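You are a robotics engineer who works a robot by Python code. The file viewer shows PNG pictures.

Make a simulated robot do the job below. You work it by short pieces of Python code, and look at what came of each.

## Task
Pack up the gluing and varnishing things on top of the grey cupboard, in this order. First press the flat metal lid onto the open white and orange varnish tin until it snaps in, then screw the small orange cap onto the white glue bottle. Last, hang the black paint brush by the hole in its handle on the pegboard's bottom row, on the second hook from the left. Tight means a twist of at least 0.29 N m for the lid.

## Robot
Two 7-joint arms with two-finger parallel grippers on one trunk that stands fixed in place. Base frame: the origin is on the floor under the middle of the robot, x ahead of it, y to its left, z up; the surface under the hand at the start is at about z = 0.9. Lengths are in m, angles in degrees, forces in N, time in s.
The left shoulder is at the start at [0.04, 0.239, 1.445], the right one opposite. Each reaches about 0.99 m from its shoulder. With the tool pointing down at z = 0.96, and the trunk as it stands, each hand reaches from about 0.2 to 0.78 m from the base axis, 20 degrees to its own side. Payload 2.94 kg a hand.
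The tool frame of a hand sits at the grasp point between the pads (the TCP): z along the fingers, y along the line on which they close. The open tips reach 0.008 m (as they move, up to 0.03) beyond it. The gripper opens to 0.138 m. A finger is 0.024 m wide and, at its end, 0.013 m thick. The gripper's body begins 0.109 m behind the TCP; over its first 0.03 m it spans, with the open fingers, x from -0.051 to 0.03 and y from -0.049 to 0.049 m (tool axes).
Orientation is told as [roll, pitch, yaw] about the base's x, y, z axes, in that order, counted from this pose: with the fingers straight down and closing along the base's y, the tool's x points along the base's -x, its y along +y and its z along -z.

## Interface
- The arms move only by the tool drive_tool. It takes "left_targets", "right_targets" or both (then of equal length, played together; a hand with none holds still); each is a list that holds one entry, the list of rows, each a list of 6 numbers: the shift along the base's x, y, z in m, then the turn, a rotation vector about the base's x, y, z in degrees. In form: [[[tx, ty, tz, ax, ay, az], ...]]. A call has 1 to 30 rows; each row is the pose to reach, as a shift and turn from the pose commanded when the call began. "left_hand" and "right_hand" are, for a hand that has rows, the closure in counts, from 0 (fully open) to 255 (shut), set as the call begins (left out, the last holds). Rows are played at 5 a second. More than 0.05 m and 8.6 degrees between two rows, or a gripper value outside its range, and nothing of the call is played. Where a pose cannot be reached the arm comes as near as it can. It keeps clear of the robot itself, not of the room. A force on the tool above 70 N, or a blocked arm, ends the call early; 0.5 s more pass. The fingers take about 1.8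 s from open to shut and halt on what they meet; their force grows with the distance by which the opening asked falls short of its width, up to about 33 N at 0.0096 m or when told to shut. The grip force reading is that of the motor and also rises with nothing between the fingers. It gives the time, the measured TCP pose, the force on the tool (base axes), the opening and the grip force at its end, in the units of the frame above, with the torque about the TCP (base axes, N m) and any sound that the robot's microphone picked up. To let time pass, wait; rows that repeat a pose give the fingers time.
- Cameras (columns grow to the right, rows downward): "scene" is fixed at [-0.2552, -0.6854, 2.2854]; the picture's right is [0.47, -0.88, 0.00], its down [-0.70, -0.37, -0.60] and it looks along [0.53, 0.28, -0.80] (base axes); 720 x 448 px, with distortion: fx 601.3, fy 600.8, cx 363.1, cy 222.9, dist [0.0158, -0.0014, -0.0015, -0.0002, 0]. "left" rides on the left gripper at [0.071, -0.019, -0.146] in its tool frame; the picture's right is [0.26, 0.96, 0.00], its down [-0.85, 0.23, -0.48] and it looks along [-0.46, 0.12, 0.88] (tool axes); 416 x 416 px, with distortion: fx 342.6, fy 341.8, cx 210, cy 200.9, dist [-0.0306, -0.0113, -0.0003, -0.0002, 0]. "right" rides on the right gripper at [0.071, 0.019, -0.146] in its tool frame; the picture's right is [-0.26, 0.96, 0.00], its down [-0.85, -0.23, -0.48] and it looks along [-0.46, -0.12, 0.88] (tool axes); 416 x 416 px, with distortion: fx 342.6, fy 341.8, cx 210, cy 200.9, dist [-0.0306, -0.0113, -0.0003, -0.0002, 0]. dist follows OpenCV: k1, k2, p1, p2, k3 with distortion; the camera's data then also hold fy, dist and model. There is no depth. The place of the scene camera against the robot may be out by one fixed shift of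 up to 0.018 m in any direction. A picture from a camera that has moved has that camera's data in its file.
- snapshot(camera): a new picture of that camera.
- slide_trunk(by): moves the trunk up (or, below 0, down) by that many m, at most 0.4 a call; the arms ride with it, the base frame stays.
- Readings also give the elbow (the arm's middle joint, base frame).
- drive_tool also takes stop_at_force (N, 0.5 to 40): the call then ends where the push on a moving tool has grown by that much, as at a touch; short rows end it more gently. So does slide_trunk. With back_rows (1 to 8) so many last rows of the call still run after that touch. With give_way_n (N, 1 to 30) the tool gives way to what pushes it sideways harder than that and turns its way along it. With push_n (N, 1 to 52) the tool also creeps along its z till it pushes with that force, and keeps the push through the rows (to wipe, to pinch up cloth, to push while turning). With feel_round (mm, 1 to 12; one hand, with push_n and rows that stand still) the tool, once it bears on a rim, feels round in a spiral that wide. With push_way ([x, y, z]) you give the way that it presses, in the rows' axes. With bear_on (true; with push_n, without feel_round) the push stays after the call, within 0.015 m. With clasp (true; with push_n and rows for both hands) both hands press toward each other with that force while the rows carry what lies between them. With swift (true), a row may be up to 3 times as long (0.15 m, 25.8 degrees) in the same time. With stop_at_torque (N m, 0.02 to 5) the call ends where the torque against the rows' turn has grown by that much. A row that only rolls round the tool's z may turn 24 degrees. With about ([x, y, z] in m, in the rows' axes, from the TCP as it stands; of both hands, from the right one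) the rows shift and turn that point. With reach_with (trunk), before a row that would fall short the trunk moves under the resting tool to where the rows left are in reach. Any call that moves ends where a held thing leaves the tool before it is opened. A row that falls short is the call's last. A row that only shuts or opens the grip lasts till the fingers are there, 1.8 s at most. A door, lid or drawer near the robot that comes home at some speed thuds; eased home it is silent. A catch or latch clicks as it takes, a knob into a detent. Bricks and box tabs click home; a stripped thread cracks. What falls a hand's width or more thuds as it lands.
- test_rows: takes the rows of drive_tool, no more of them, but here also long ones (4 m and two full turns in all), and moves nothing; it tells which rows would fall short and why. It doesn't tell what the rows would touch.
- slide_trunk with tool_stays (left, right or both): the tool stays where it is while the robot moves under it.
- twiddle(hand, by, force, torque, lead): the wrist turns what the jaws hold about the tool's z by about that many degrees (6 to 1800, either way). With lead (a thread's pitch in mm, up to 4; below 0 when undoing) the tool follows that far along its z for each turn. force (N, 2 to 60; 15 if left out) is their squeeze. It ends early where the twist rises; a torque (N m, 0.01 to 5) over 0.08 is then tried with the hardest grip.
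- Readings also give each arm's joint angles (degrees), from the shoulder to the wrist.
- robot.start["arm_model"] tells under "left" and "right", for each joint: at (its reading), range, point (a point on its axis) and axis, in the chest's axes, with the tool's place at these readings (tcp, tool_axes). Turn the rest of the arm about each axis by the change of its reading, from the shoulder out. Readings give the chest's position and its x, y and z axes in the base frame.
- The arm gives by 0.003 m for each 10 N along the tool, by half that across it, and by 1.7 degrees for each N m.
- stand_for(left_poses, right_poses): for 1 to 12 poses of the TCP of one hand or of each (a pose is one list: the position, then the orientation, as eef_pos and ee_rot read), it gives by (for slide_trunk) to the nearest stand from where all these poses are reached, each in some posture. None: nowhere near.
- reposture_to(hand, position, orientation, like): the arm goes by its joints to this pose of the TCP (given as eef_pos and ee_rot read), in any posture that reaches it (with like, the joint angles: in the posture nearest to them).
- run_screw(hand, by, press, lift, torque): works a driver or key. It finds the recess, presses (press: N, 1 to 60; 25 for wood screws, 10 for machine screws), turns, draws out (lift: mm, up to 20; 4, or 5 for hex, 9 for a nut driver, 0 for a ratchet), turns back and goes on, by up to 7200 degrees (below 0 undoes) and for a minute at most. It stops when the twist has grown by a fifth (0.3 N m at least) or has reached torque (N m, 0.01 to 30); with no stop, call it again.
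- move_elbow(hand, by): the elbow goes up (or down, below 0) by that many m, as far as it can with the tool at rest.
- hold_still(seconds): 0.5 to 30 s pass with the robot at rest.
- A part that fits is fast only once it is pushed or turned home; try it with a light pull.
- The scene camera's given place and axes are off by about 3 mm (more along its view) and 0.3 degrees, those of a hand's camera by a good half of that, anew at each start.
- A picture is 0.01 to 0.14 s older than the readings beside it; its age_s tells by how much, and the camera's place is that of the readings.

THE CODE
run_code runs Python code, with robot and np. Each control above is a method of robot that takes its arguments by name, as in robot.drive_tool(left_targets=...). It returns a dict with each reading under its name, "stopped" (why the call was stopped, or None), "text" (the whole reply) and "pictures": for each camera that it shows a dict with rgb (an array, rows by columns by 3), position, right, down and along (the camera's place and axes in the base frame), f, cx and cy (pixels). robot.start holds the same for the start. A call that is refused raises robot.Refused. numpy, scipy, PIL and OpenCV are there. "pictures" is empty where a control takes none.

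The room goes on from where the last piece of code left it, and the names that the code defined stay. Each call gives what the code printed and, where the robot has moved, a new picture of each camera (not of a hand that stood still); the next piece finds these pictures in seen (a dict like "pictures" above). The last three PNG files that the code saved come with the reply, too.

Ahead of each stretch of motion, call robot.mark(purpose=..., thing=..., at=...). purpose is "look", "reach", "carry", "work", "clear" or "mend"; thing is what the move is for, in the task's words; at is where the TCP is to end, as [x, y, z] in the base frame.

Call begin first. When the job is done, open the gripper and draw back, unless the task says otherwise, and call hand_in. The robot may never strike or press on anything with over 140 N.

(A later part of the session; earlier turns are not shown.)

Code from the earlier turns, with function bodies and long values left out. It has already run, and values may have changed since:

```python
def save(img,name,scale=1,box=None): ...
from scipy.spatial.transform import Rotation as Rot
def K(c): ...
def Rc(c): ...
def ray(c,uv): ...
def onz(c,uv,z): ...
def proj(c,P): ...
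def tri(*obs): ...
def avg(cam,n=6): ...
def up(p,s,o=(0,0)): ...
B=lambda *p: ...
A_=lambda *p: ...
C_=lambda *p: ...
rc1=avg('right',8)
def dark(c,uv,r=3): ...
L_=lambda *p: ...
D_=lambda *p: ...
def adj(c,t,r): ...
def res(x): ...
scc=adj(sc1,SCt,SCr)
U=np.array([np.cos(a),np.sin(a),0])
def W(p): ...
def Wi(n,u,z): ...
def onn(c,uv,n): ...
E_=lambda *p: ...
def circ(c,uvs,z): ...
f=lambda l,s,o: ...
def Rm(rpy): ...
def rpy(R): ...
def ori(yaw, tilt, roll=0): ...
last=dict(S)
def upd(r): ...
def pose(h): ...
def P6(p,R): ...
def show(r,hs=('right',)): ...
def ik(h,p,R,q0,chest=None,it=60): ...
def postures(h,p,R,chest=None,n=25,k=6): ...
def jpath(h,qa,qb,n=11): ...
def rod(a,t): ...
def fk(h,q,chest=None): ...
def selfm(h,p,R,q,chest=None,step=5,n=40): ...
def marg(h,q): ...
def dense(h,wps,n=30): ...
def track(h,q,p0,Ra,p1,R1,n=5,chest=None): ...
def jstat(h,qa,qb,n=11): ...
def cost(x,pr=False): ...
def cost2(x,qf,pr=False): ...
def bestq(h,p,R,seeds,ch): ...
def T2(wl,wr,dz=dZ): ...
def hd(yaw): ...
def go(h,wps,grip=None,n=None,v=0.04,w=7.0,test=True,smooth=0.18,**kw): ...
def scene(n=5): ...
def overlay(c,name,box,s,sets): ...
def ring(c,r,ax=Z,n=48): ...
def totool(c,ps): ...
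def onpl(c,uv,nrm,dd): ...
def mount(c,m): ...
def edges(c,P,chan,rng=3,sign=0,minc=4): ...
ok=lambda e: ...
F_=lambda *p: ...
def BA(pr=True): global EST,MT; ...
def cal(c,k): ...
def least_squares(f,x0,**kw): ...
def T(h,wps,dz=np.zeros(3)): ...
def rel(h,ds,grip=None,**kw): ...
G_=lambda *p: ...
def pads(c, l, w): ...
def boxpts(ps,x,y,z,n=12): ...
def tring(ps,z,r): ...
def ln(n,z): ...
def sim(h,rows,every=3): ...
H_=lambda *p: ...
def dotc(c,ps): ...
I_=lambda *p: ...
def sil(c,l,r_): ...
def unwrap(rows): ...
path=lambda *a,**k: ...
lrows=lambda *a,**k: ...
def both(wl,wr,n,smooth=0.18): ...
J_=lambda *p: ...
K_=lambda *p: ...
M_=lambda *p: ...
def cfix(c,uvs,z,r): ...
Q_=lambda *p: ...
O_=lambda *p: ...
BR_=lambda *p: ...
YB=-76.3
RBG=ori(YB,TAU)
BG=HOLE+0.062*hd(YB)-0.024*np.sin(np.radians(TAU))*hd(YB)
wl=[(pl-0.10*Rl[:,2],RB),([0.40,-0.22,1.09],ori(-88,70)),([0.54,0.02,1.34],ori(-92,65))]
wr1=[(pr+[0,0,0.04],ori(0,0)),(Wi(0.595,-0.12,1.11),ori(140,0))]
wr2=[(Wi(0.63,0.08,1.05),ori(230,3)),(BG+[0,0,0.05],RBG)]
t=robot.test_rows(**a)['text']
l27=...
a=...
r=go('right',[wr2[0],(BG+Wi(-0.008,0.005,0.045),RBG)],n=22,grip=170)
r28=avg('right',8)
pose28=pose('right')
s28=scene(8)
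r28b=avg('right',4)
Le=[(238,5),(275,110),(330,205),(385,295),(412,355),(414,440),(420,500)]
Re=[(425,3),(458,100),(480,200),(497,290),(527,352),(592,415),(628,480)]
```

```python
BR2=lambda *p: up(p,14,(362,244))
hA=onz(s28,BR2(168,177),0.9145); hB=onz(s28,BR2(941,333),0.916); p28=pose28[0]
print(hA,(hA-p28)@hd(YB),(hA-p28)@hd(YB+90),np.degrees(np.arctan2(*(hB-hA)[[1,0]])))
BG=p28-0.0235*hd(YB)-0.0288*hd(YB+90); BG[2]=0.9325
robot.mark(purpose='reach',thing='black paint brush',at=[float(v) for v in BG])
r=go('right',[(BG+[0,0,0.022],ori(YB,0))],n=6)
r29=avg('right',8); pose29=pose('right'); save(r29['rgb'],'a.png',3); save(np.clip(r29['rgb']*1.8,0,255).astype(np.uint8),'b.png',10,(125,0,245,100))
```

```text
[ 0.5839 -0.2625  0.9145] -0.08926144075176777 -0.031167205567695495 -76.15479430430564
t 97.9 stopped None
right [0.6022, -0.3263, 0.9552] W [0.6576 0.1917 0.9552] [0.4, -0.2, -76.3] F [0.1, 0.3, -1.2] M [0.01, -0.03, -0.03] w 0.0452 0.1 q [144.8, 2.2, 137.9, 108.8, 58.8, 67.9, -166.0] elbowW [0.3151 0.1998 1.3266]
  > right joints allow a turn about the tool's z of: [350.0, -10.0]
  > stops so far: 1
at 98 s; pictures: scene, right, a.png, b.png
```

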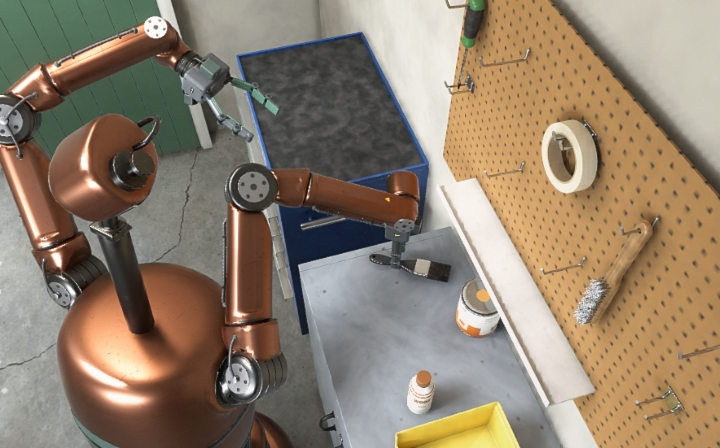

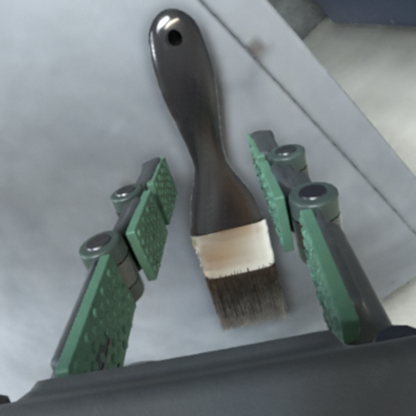

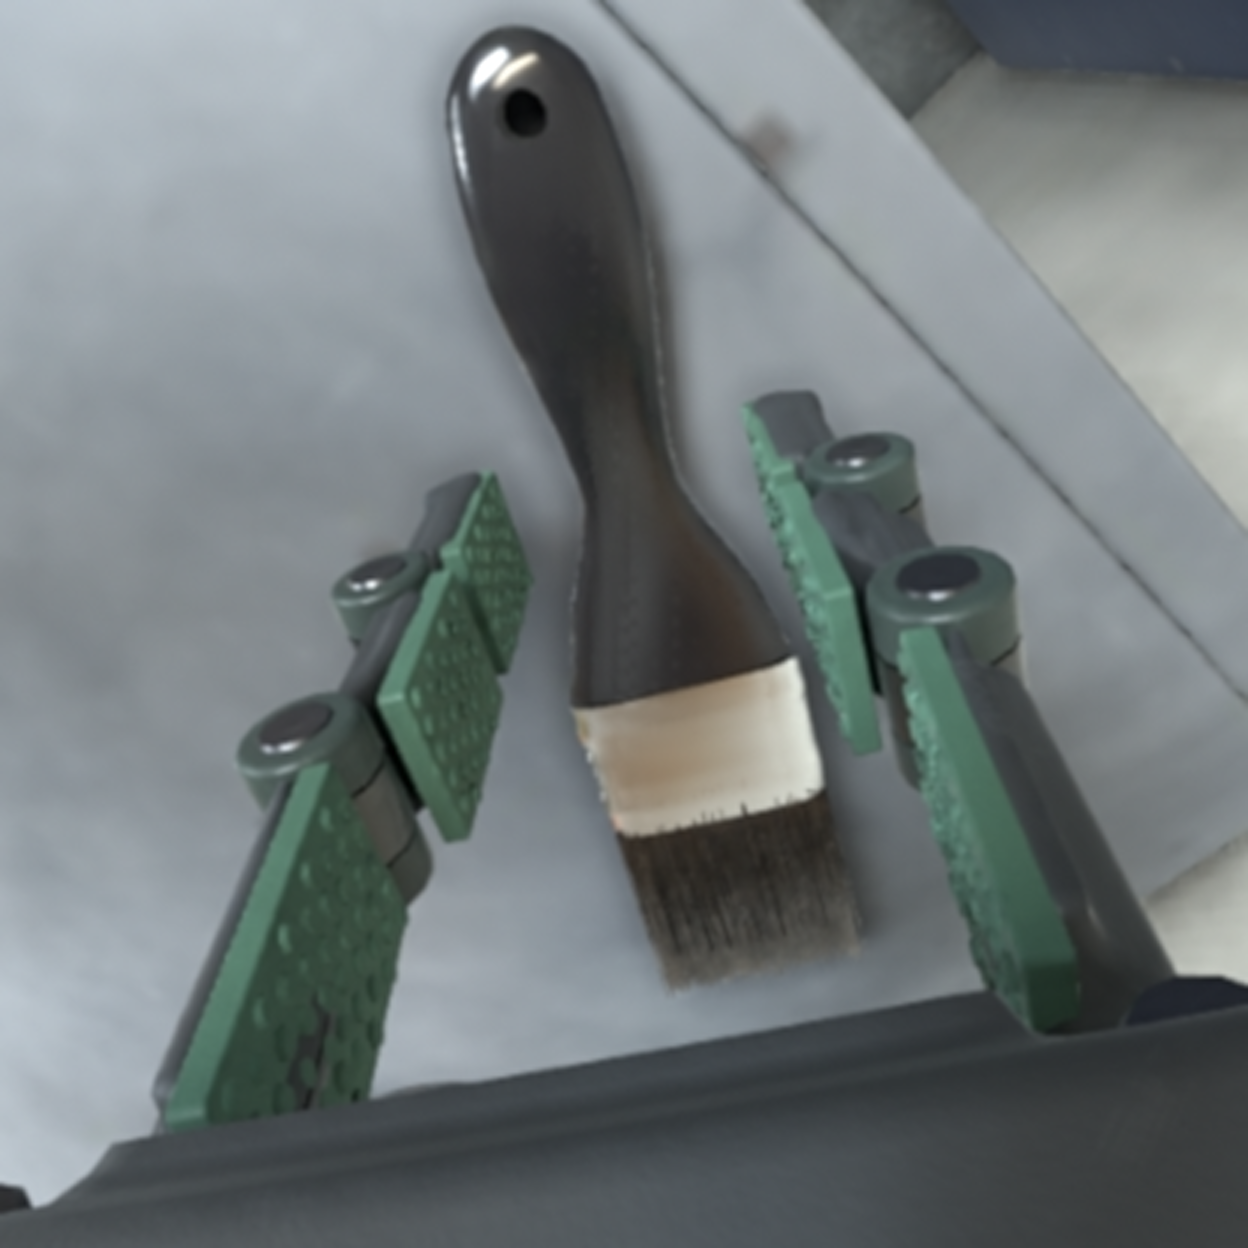

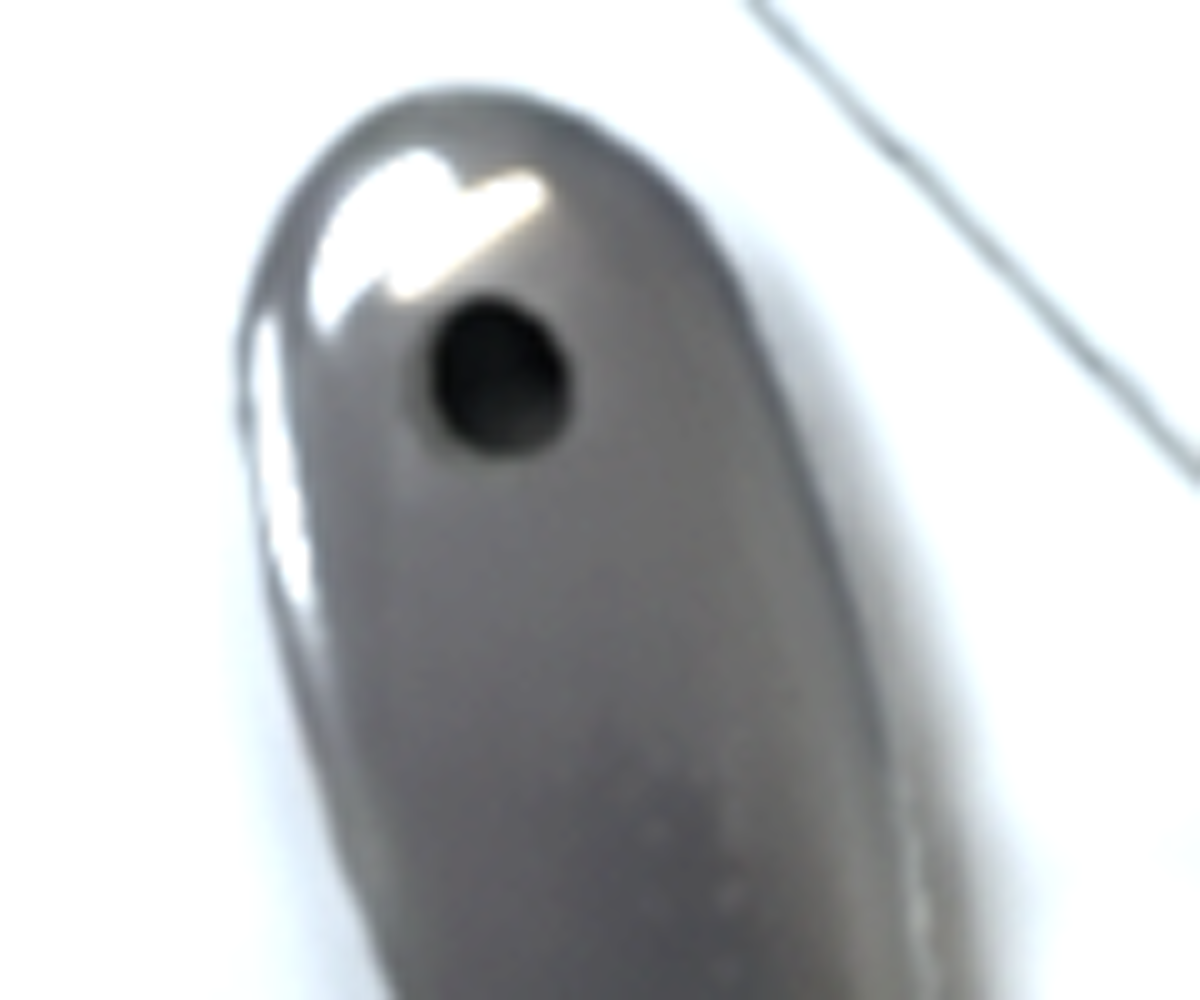

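```python
t29=totool(r29,pose29); p29=pose29[0]
px,e=pads(t29,[(C_(494,473),-1,1),(C_(535,580),-1,-1),(C_(743,408),1,1),(C_(768,520),1,-1)],0.0452); print(px,e)
zz=p29[2]-0.908
for a,b in(((447,120),(606,95)),((480,270),(648,240)),((540,400),(667,380)),((570,465),(672,440)),((584,510),(684,485)),((580,570),(712,535)),((574,708),(797,657)),((668,990),(862,945))):
    A=onpl(t29,C_(*a),[0,0,1],zz); Bq=onpl(t29,C_(*b),[0,0,1],zz); print((A+Bq)/2,round(Bq[1]-A[1],4))
print('hole',onpl(t29,up((489,381),10,(125,0)),[0,0,1],p29[2]-0.9145))
```

```text
[0.0026 0.0008 0.0286] [ 0.5 -0.9 -0.   0.2 -0.6 -0.5  0.1  1.3]
[ 0.0691 -0.0001  0.0472] 0.0273
[ 0.0441 -0.0011  0.0472] 0.0308
[ 0.0182 -0.001   0.0472] 0.0246
[ 0.0051 -0.0012  0.0472] 0.0208
[-0.0049 -0.0012  0.0472] 0.0209
[-0.0174 -0.0021  0.0472] 0.0285
[-0.0507 -0.0021  0.0472] 0.0511
[-0.1436 -0.0031  0.0472] 0.0531
hole [ 0.0685 -0.0005  0.0407]
at 98 s; pictures: none, as the robot has not moved
```

```python
YB=-77.0; BG=p29+pose29[1]@np.array([-0.001,-0.002,0]); BG[2]=0.9325
r=go('right',[(BG,ori(YB,0))],n=3,grip=185)
r=rel('right',[[0,0,0]],grip=245)
r30=avg('right',8); pose30=pose('right'); save(r30['rgb'],'a.png',3); s30=scene(4); save(s30['rgb'],'b.png',12,(362,234,460,290))
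```

```text
t 99.0 stopped None
right [0.602, -0.3284, 0.9315] W [0.6589 0.19   0.9315] [-0.3, 0.2, -76.8] F [0.4, 0.9, -0.4] M [0.02, -0.02, -0.05] w 0.0386 0.1 q [143.1, 2.4, 139.2, 109.5, 60.3, 66.2, -166.5] elbowW [0.3253 0.2054 1.3173]
  > right joints allow a turn about the tool's z of: [350.0, -10.0]
  > stops so far: 1
t 99.9 stopped None
right [0.6024, -0.3283, 0.9311] W [0.6591 0.1904 0.9311] [-0.4, 0.2, -76.8] F [0.0, 0.0, 1.6] M [-0.02, 0.03, -0.01] w 0.0259 33.1 q [143.0, 2.4, 139.2, 109.4, 60.3, 66.2, -166.4] elbowW [0.3253 0.2054 1.3173]
  > right joints allow a turn about the tool's z of: [350.0, -10.0]
  > stops so far: 1
at 100 s; pictures: scene, right, a.png, b.png
```

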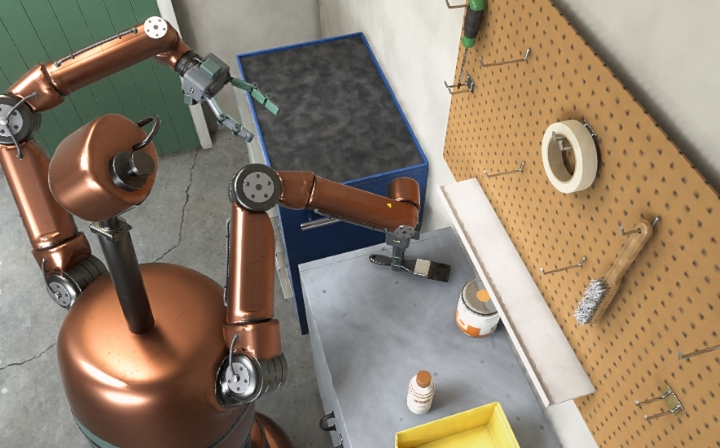

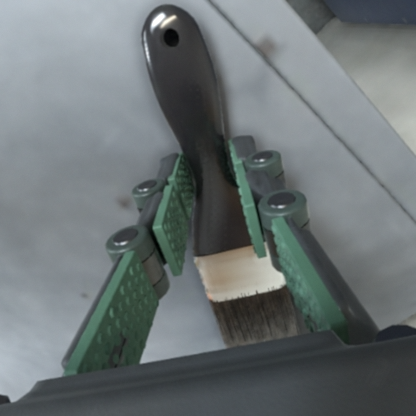

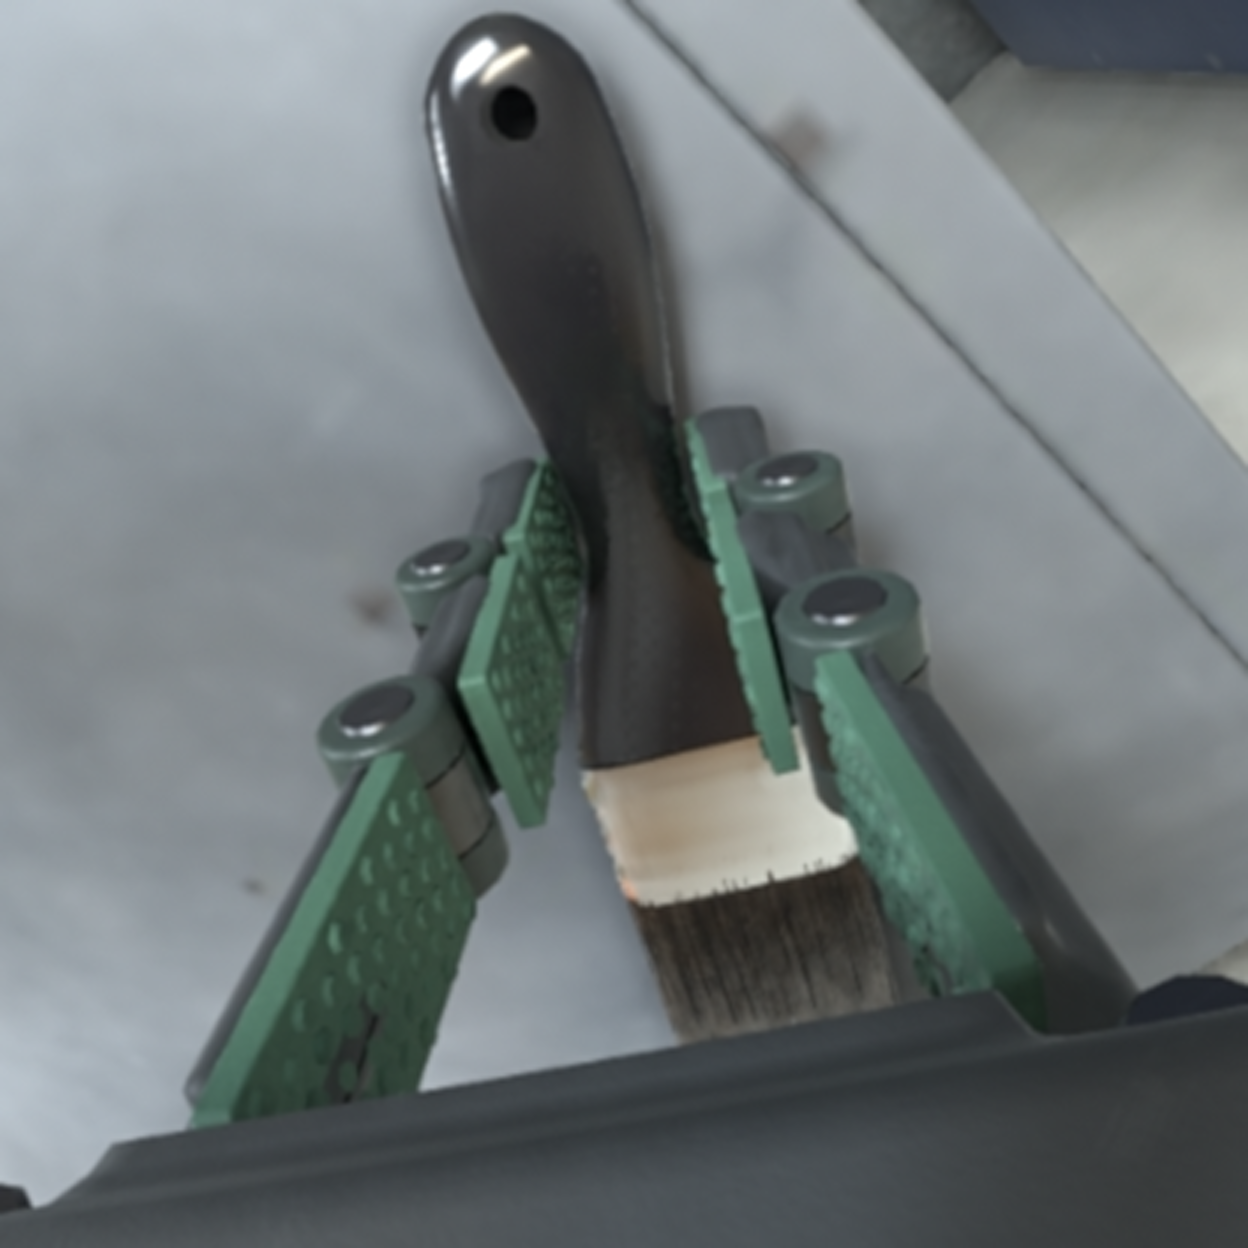

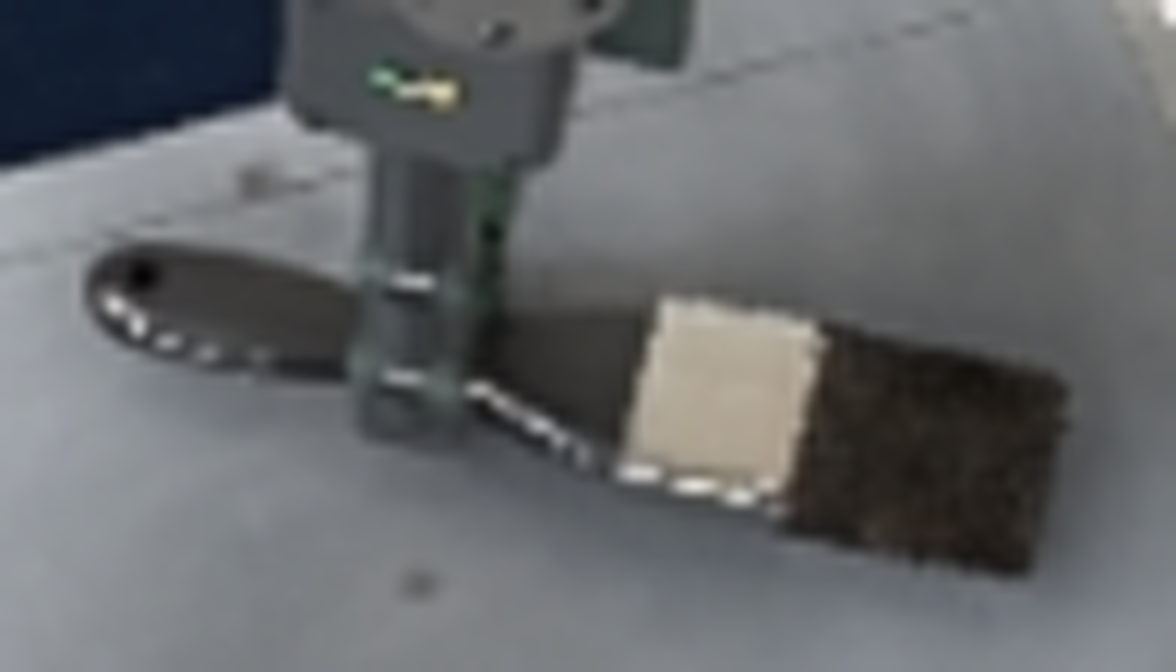

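```python
t30=totool(r30,pose30); p30,R30=pose30
HT=onpl(t30,C_(509,114),[0,0,1],p30[2]-0.9145); print(HT)
HB=HT+[0,0,0.013]
TIP=Wi(0.743,0.0108,1.4378); RI=ori(135.3,-30)
los=(HT+[0,0,.0065]-t30['position']); los/=los[2]; print(los)
pI=TIP-RI@(HT+[0,0,.0065]+los*(0.0065+0.014)); print(W(pI))
wps=[(p30+Wi(-0.005,0,0.04),None),(Wi(0.61,0.16,1.08),ori(YB-25,0)),(Wi(0.60,0.09,1.25),ori(YB-85,-8)),(Wi(0.615,0.035,1.41),ori(150,-24)),(pI-0.012*RI[:,2]+Wi(-0.006,0,0),RI),(pI,RI)]
rows=path('right',wps,n=30); print(robot.test_rows(right_targets=[rows])['text']); sim('right',rows)
d=np.diff(np.array(rows),axis=0); print(np.linalg.norm(d[:,:3],axis=1).max(),np.linalg.norm(d[:,3:],axis=1).max())
for rw in rows[1::2]:
    R=Rot.from_rotvec(rw[3:],degrees=True).as_matrix()@R30; p=p30+rw[:3]; print([W(p+R@np.array(v)).round(3) for v in([-.145,.027,.024],[-.145,-.027,.024],[.083,0,.03],[.09,.019,-.146])])
```

```text
[ 0.069  -0.0005  0.0166]
[-0.0152 -0.1093  1.    ]
[0.6617 0.0081 1.4412]
every row is in reach
2 [ 148.    1.  135.  109.   56.   73. -160.] tcp [0.646 0.185 0.991] wr [0.648 0.186 1.248] hub [0.617 0.085 1.248] elb [0.3  0.2  1.34] 0.0
5 [ 153.   -2.  127.  110.   51.   81. -144.] tcp [0.616 0.164 1.065] wr [0.616 0.164 1.322] hub [0.583 0.064 1.323] elb [0.26 0.19 1.35] 0.0
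8 [ 155.   -1.  120.  109.   49.   88. -130.] tcp [0.608 0.144 1.119] wr [0.607 0.135 1.376] hub [0.569 0.037 1.373] elb [0.25 0.18 1.37] 0.0
11 [ 156.   -0.  113.  107.   48.   94. -116.] tcp [0.605 0.124 1.168] wr [0.601 0.105 1.424] hub [0.558 0.01  1.417] elb [0.25 0.17 1.38] 0.0
14 [ 157.    1.  106.  104.   47.  100. -101.] tcp [0.602 0.104 1.217] wr [0.591 0.076 1.472] hub [ 0.544 -0.017  1.46 ] elb [0.25 0.16 1.39] 0.0
17 [157.   3.  99. 100.  47. 104. -87.] tcp [0.602 0.084 1.267] wr [0.576 0.049 1.521] hub [ 0.525 -0.041  1.503] elb [0.26 0.15 1.39] 0.0
20 [158.   4.  92.  96.  49. 106. -73.] tcp [0.607 0.065 1.322] wr [0.551 0.026 1.57 ] hub [ 0.499 -0.061  1.545] elb [0.26 0.14 1.4 ] 0.0
23 [158.   5.  85.  90.  52. 108. -57.] tcp [0.612 0.046 1.377] wr [0.527 0.013 1.618] hub [ 0.475 -0.074  1.587] elb [0.26 0.13 1.41] 0.0
26 [157.   9.  79.  83.  54. 108. -42.] tcp [0.631 0.023 1.429] wr [0.516 0.007 1.658] hub [ 0.465 -0.079  1.627] elb [0.28 0.12 1.41] 0.0
29 [154.  12.  76.  79.  56. 105. -35.] tcp [0.662 0.008 1.441] wr [0.533 0.008 1.664] hub [ 0.482 -0.078  1.634] elb [0.31 0.12 1.41] 0.0
0.028621739095259554 6.057614866432466
[array([0.792, 0.136, 0.939]), array([0.763, 0.09 , 0.94 ]), array([0.585, 0.234, 0.934]), array([0.59 , 0.255, 1.11 ])]
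[array([0.761, 0.1  , 0.991]), array([0.725, 0.06 , 0.991]), array([0.575, 0.234, 0.986]), array([0.583, 0.253, 1.162])]
[array([0.723, 0.063, 1.041]), array([0.679, 0.031, 1.041]), array([0.567, 0.231, 1.036]), array([0.578, 0.248, 1.211])]
[array([0.694, 0.03 , 1.077]), array([0.644, 0.008, 1.076]), array([0.574, 0.227, 1.075]), array([0.588, 0.237, 1.251])]
[array([0.666, 0.003, 1.106]), array([ 0.614, -0.009,  1.105]), array([0.588, 0.219, 1.109]), array([0.604, 0.222, 1.286])]
[array([ 0.637, -0.018,  1.134]), array([ 0.583, -0.02 ,  1.133]), array([0.603, 0.209, 1.144]), array([0.619, 0.203, 1.32 ])]
[array([ 0.606, -0.034,  1.163]), array([ 0.553, -0.025,  1.162]), array([0.618, 0.195, 1.179]), array([0.632, 0.181, 1.355])]
[array([ 0.575, -0.044,  1.191]), array([ 0.525, -0.024,  1.191]), array([0.632, 0.177, 1.214]), array([0.643, 0.156, 1.389])]
[array([ 0.55 , -0.048,  1.22 ]), array([ 0.505, -0.019,  1.219]), array([0.648, 0.157, 1.252]), array([0.651, 0.129, 1.427])]
[array([ 0.532, -0.047,  1.248]), array([ 0.493, -0.009,  1.247]), array([0.666, 0.135, 1.294]), array([0.653, 0.1  , 1.467])]
[array([ 0.518, -0.041,  1.276]), array([0.487, 0.003, 1.274]), array([0.68 , 0.11 , 1.337]), array([0.652, 0.072, 1.507])]
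[array([ 0.508, -0.032,  1.304]), array([0.486, 0.017, 1.303]), array([0.692, 0.083, 1.379]), array([0.648, 0.045, 1.546])]
[array([ 0.506, -0.022,  1.332]), array([0.493, 0.03 , 1.331]), array([0.703, 0.053, 1.421]), array([0.643, 0.019, 1.584])]
[array([ 0.529, -0.02 ,  1.353]), array([0.527, 0.034, 1.353]), array([0.73 , 0.017, 1.458]), array([ 0.652, -0.005,  1.615])]
[array([ 0.548, -0.019,  1.348]), array([0.548, 0.035, 1.348]), array([0.749, 0.008, 1.457]), array([ 0.667, -0.011,  1.613])]
at 100 s; pictures: scene
```

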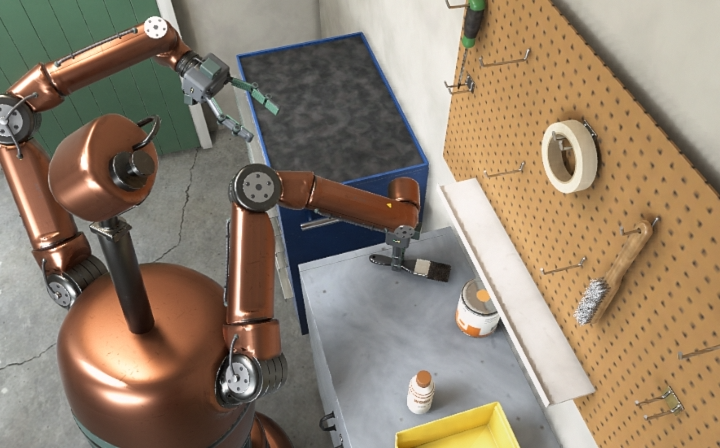

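```python
robot.mark(purpose='carry',thing='black paint brush',at=[float(v) for v in Wi(0.72,0.01,1.36)])
r=upd(robot.drive_tool(right_targets=[rows])); show(r)
def look(n=6):
    a=avg('right',n); b=avg('left',n); c=scene(n); ps=pose('right')
    save(a['rgb'],'a.png',8,(100,0,260,120)); save(b['rgb'][::-1,::-1],'b.png',7,(416-260,416-280,416-70,416-100)); save(c['rgb'],'c.png',8,(410,120,550,260)); return a,b,c,ps
r31,l31,s31,pose31=look(8)
```

```text
t 106.6 stopped None
right [0.4745, -0.4589, 1.4423] W [0.6601 0.0076 1.4423] [0.3, 29.9, 135.4] F [-0.1, -0.3, -0.4] M [-0.01, -0.02, 0.0] w 0.0259 32.9 q [153.9, 11.7, 75.4, 78.9, 56.6, 105.5, -35.0] elbowW [0.3079 0.121  1.4078]
  > right joints allow a turn about the tool's z of: [210.0, -150.0]
  > stops so far: 1
at 107 s; pictures: scene, right, a.png, b.png, c.png
```

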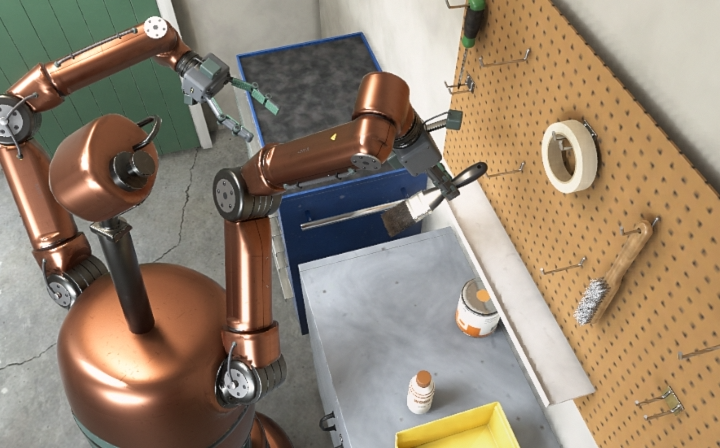

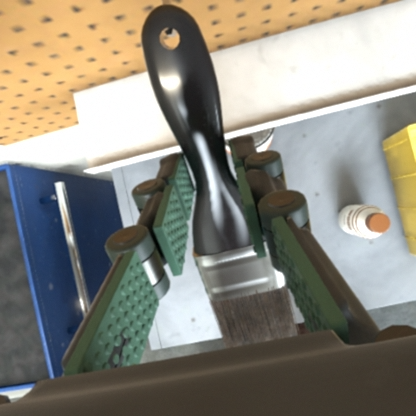

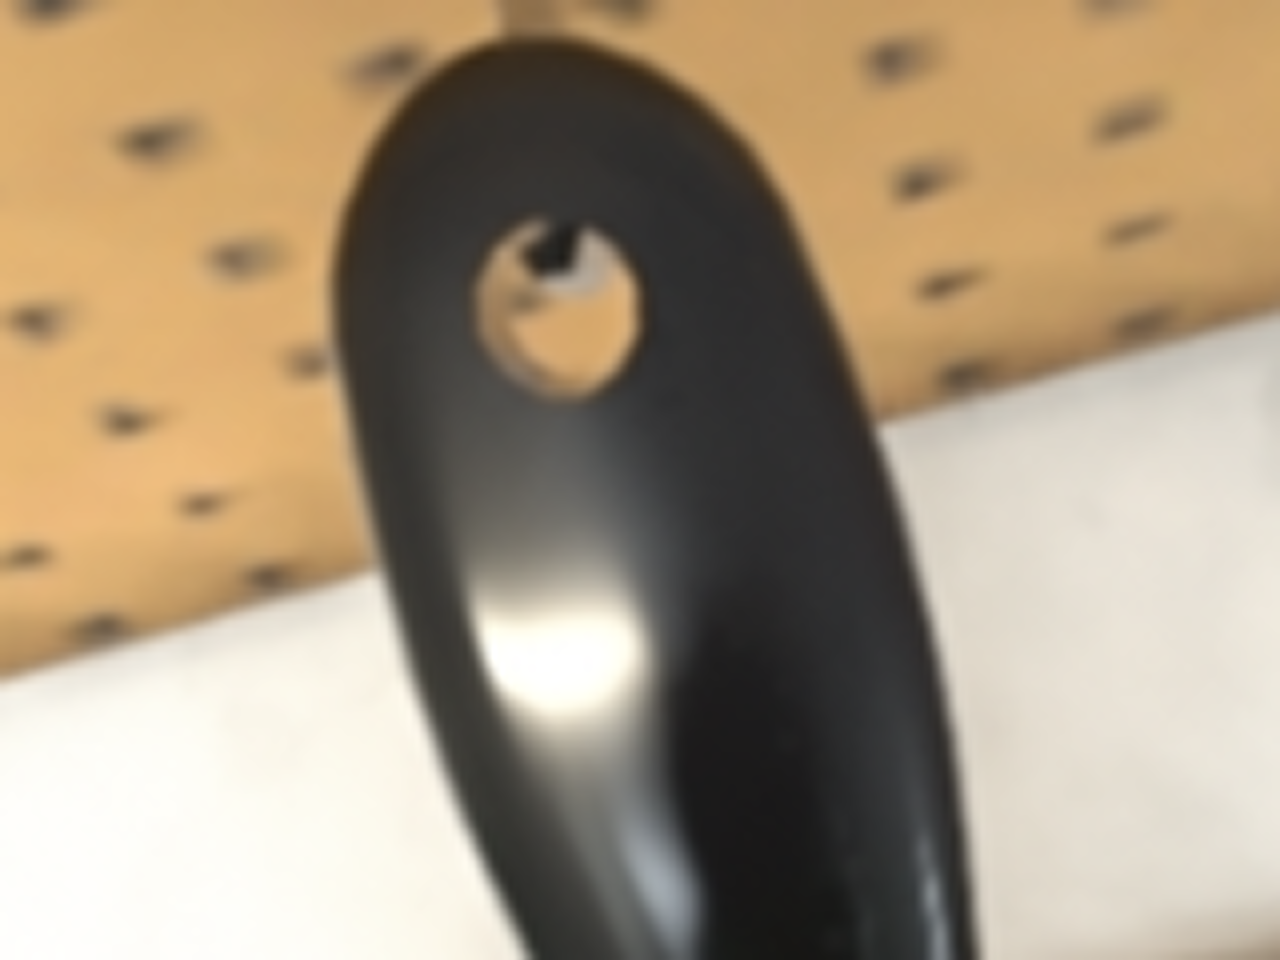

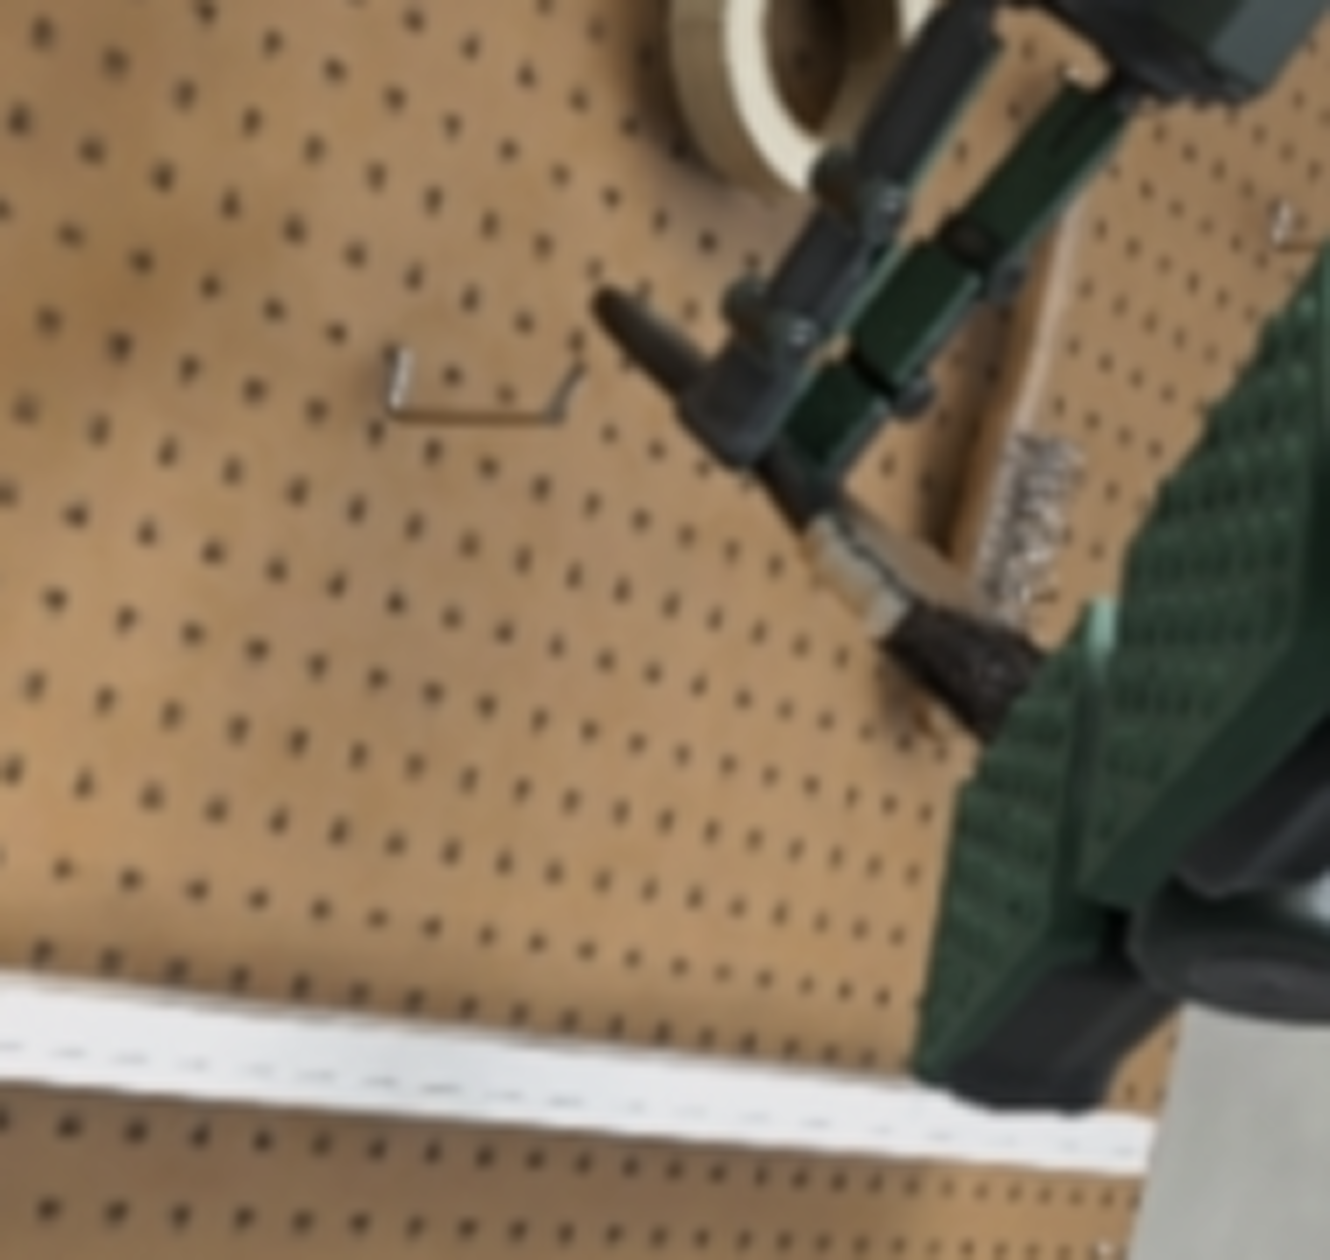

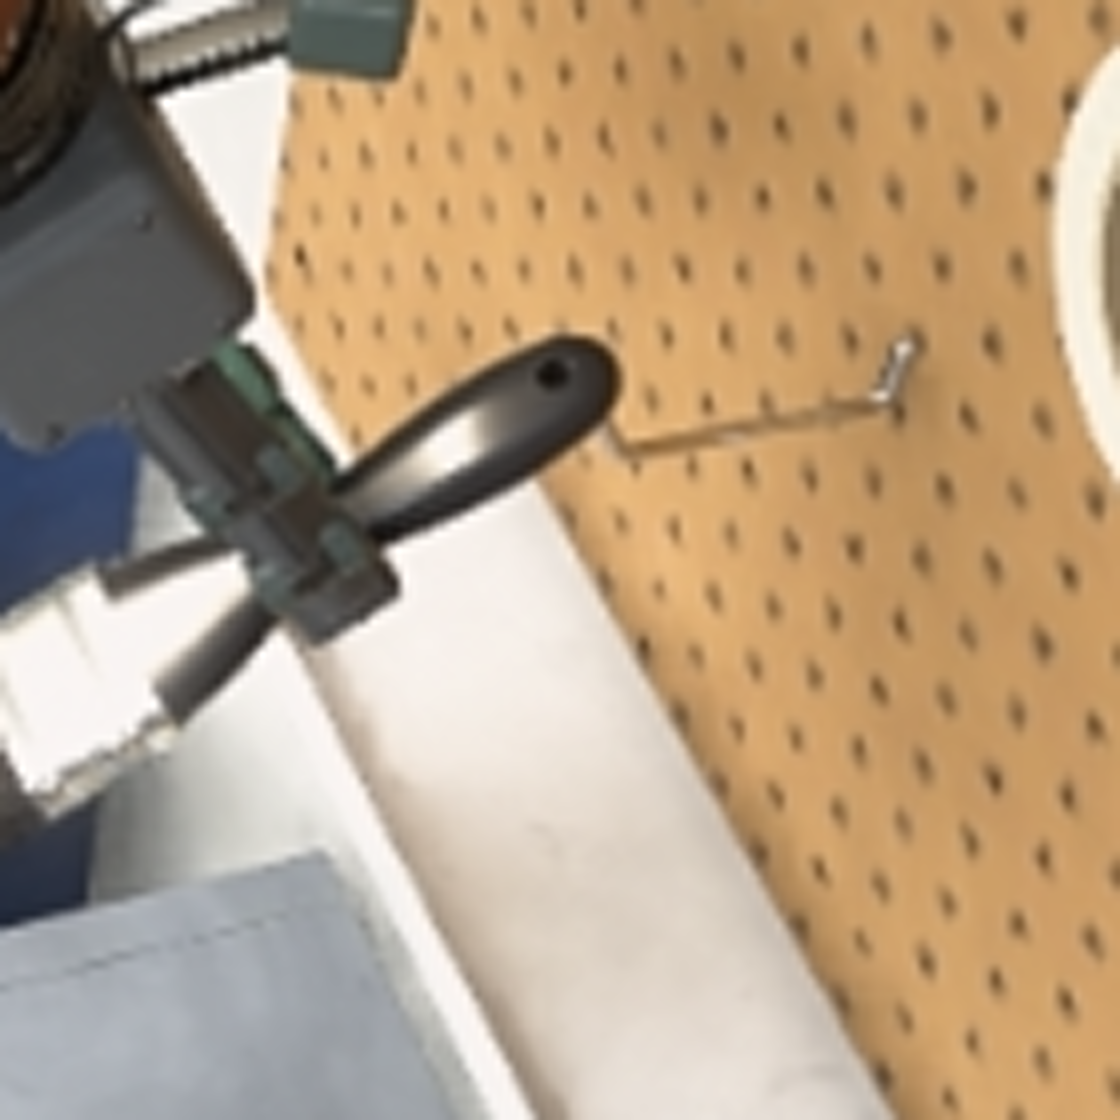

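```python
A8=lambda *p: up(p,8,(100,0)); S8=lambda *p: up(p,8,(410,120))
def L7(*p):
    u,v=up(p,7,(416-260,416-280)); return (415-u,415-v)
p31,R31=pose31; t31=totool(r31,pose31)
ht,e=tri((r31,A8(558,308)),(s31,S8(551,374))); print('hole top',R31.T@(ht-p31),e,HT)
tp,e=tri((r31,A8(566,250)),(s31,Q_(166,397))); print('tip',R31.T@(tp-p31),e,W(tp))
tp2,e=tri((r31,A8(566,250)),(l31,L7(582,368))); print('tip L',R31.T@(tp2-p31),e,W(tp2))
en,e=tri((r31,A8(500,42)),(l31,L7(595,290))); print('end L',R31.T@(en-p31),e)
sets=[(ring(HT,0.0040,n=32),(255,0,0)),(ring(HT+[0,0,.010],0.0040,n=32),(0,255,0)),(ring(HT+[0,0,.014],0.0040,n=32),(0,0,255)),(ring(R31.T@(tp-p31),0.00225,n=24),(255,255,0))]
overlay(t31,'a.png',(150,0,190,56),22,sets)
save(l31['rgb'][::-1,::-1],'b.png',20,(200,165,270,210))
for nm,p in(('tip',(582,368)),('bend',(556,418)),('base',(392,416))): print(nm,W(onpl(l31,L7(*p),U,0.0125)))
```

```text
hole top [0.0671 0.0004 0.0167] [0.0018, 0.0018] [ 0.069  -0.0005  0.0166]
tip [ 0.0705 -0.001   0.0418] [0.001, 0.001] [0.742  0.0085 1.4412]
tip L [ 0.0714 -0.0016  0.048 ] [0.0002, 0.0002] [0.7459 0.009  1.4363]
end L [ 0.0836 -0.0008  0.0288] [0.0014, 0.0014]
tip [0.7421 0.0125 1.4354]
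bend [0.7476 0.0125 1.4199]
base [0.8195 0.0125 1.4147]
at 107 s; pictures: a.png, b.png
```

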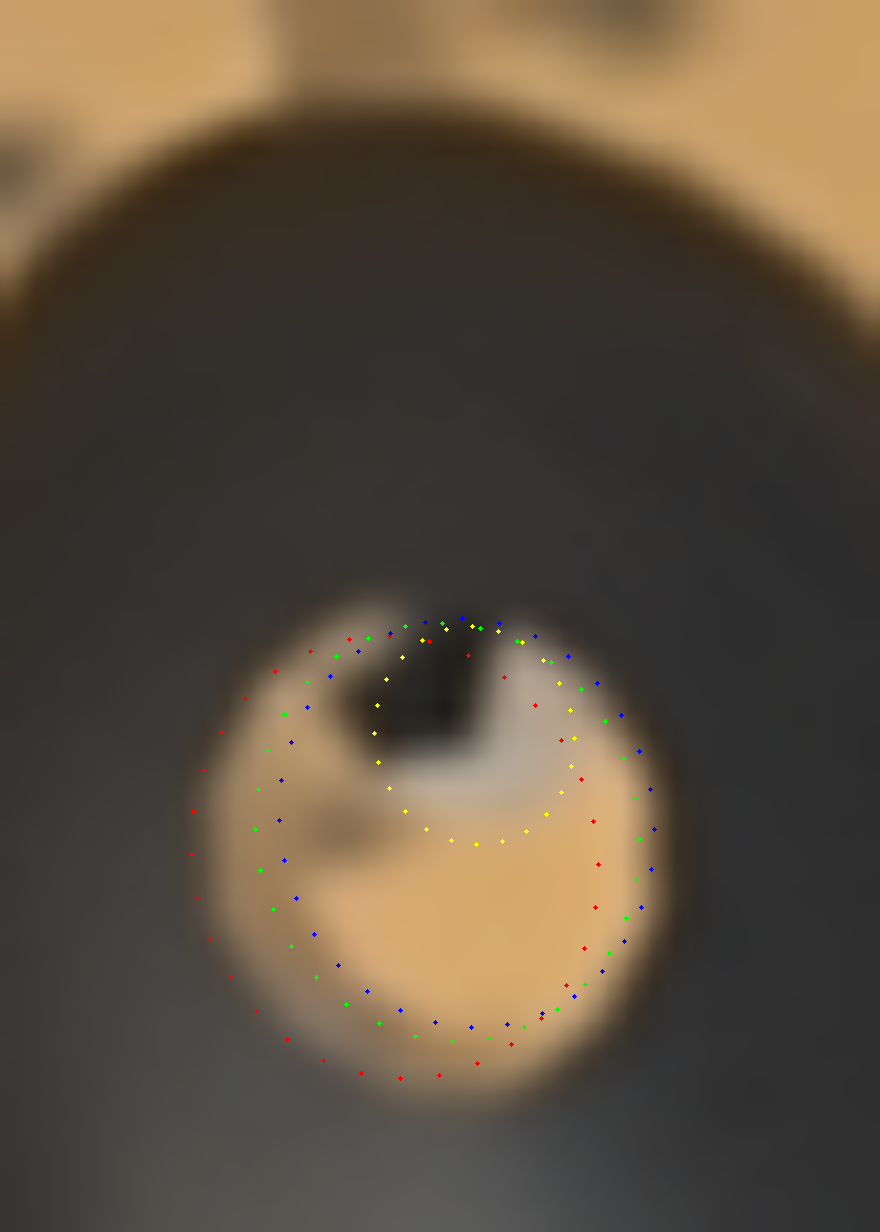

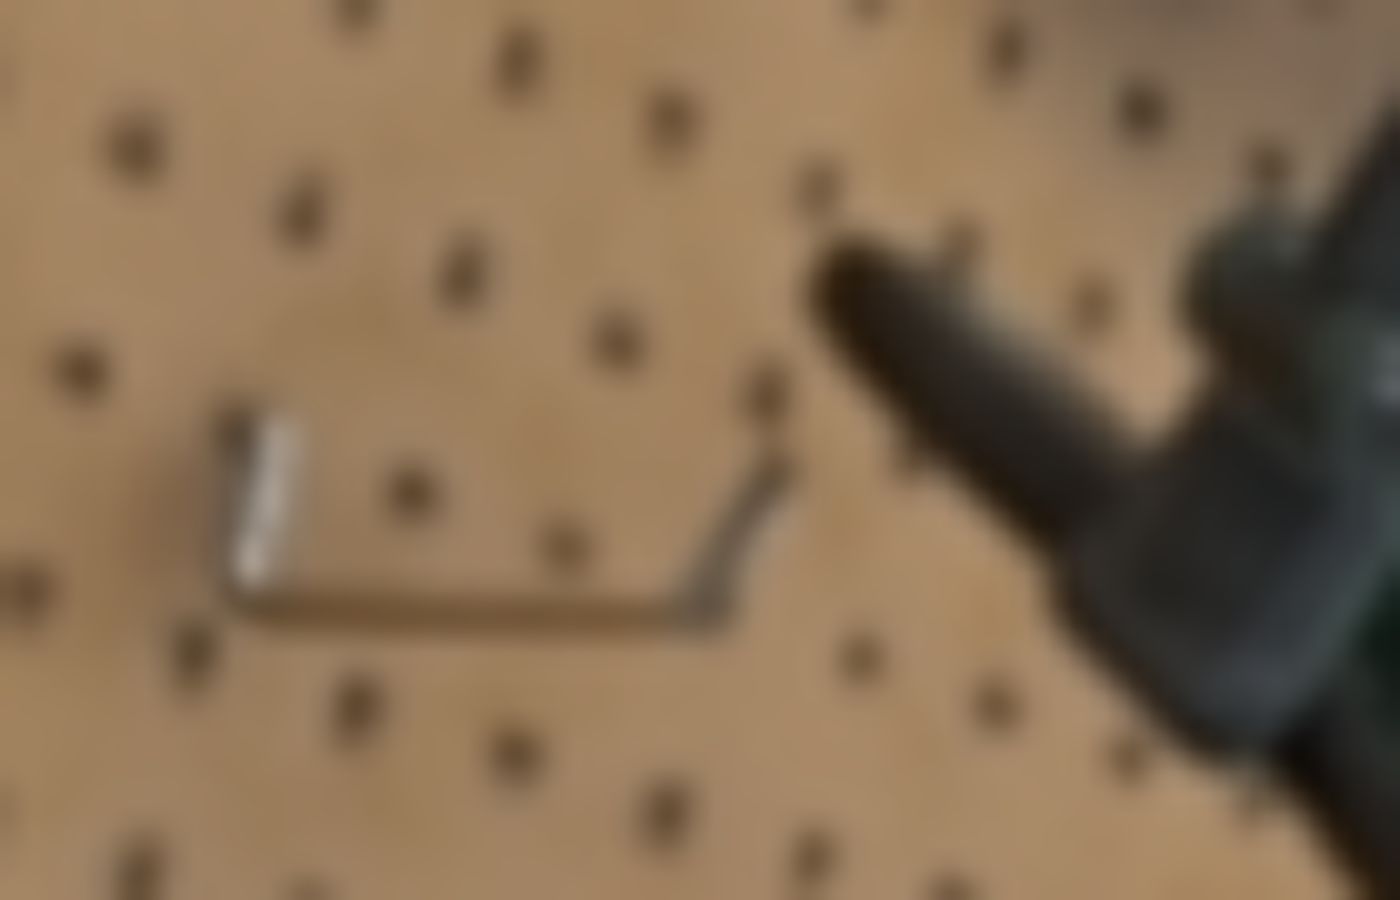

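```python
A22=lambda *p: up(p,22,(150,0))
HT=onpl(t31,A22(437,845),[0,0,1],0.0166); HM=HT+[0.0002,0,0.0065]; tpt=onpl(t31,A22(435,725),[0,0,1],0.044); print(HT,tpt)
lat=(tpt-HM)*[1,1,0]; print(lat)
ds=[R31@(lat*.7+[0,0,.003]),R31@(lat+[0,0,.007])]+[R31@(lat+[0,0,z]) for z in(.010,.013,.016,.019,.022,.025,.028,.030)]
r=rel('right',ds,stop_at_force=3)
r32,l32,s32,pose32=look()
```

```text
[0.069  0.0004 0.0166] [ 0.071 -0.002  0.044]
[ 0.0018 -0.0024  0.    ]
t 108.8 stopped stopped in row 9 (right hand): the force on the tool changed by as much as was asked; the commanded pose now lies on the row's line, as far along as the tool got
right [0.4842, -0.4659, 1.4255] W [0.6719 0.0094 1.4255] [0.3, 29.8, 135.5] F [-0.3, -0.1, -0.2] M [0.0, -0.05, 0.0] w 0.0259 33.3 q [152.3, 11.1, 76.2, 81.5, 57.6, 103.7, -35.8] elbowW [0.3136 0.1268 1.4014]
  > right joints allow a turn about the tool's z of: [210.0, -150.0]
  > stops so far: 1
  > stopped in row 9 (right hand): the force on the tool changed by as much as was asked; the commanded pose now lies on the row's line, as far along as the tool got
at 109 s; pictures: scene, right, a.png, b.png, c.png
```

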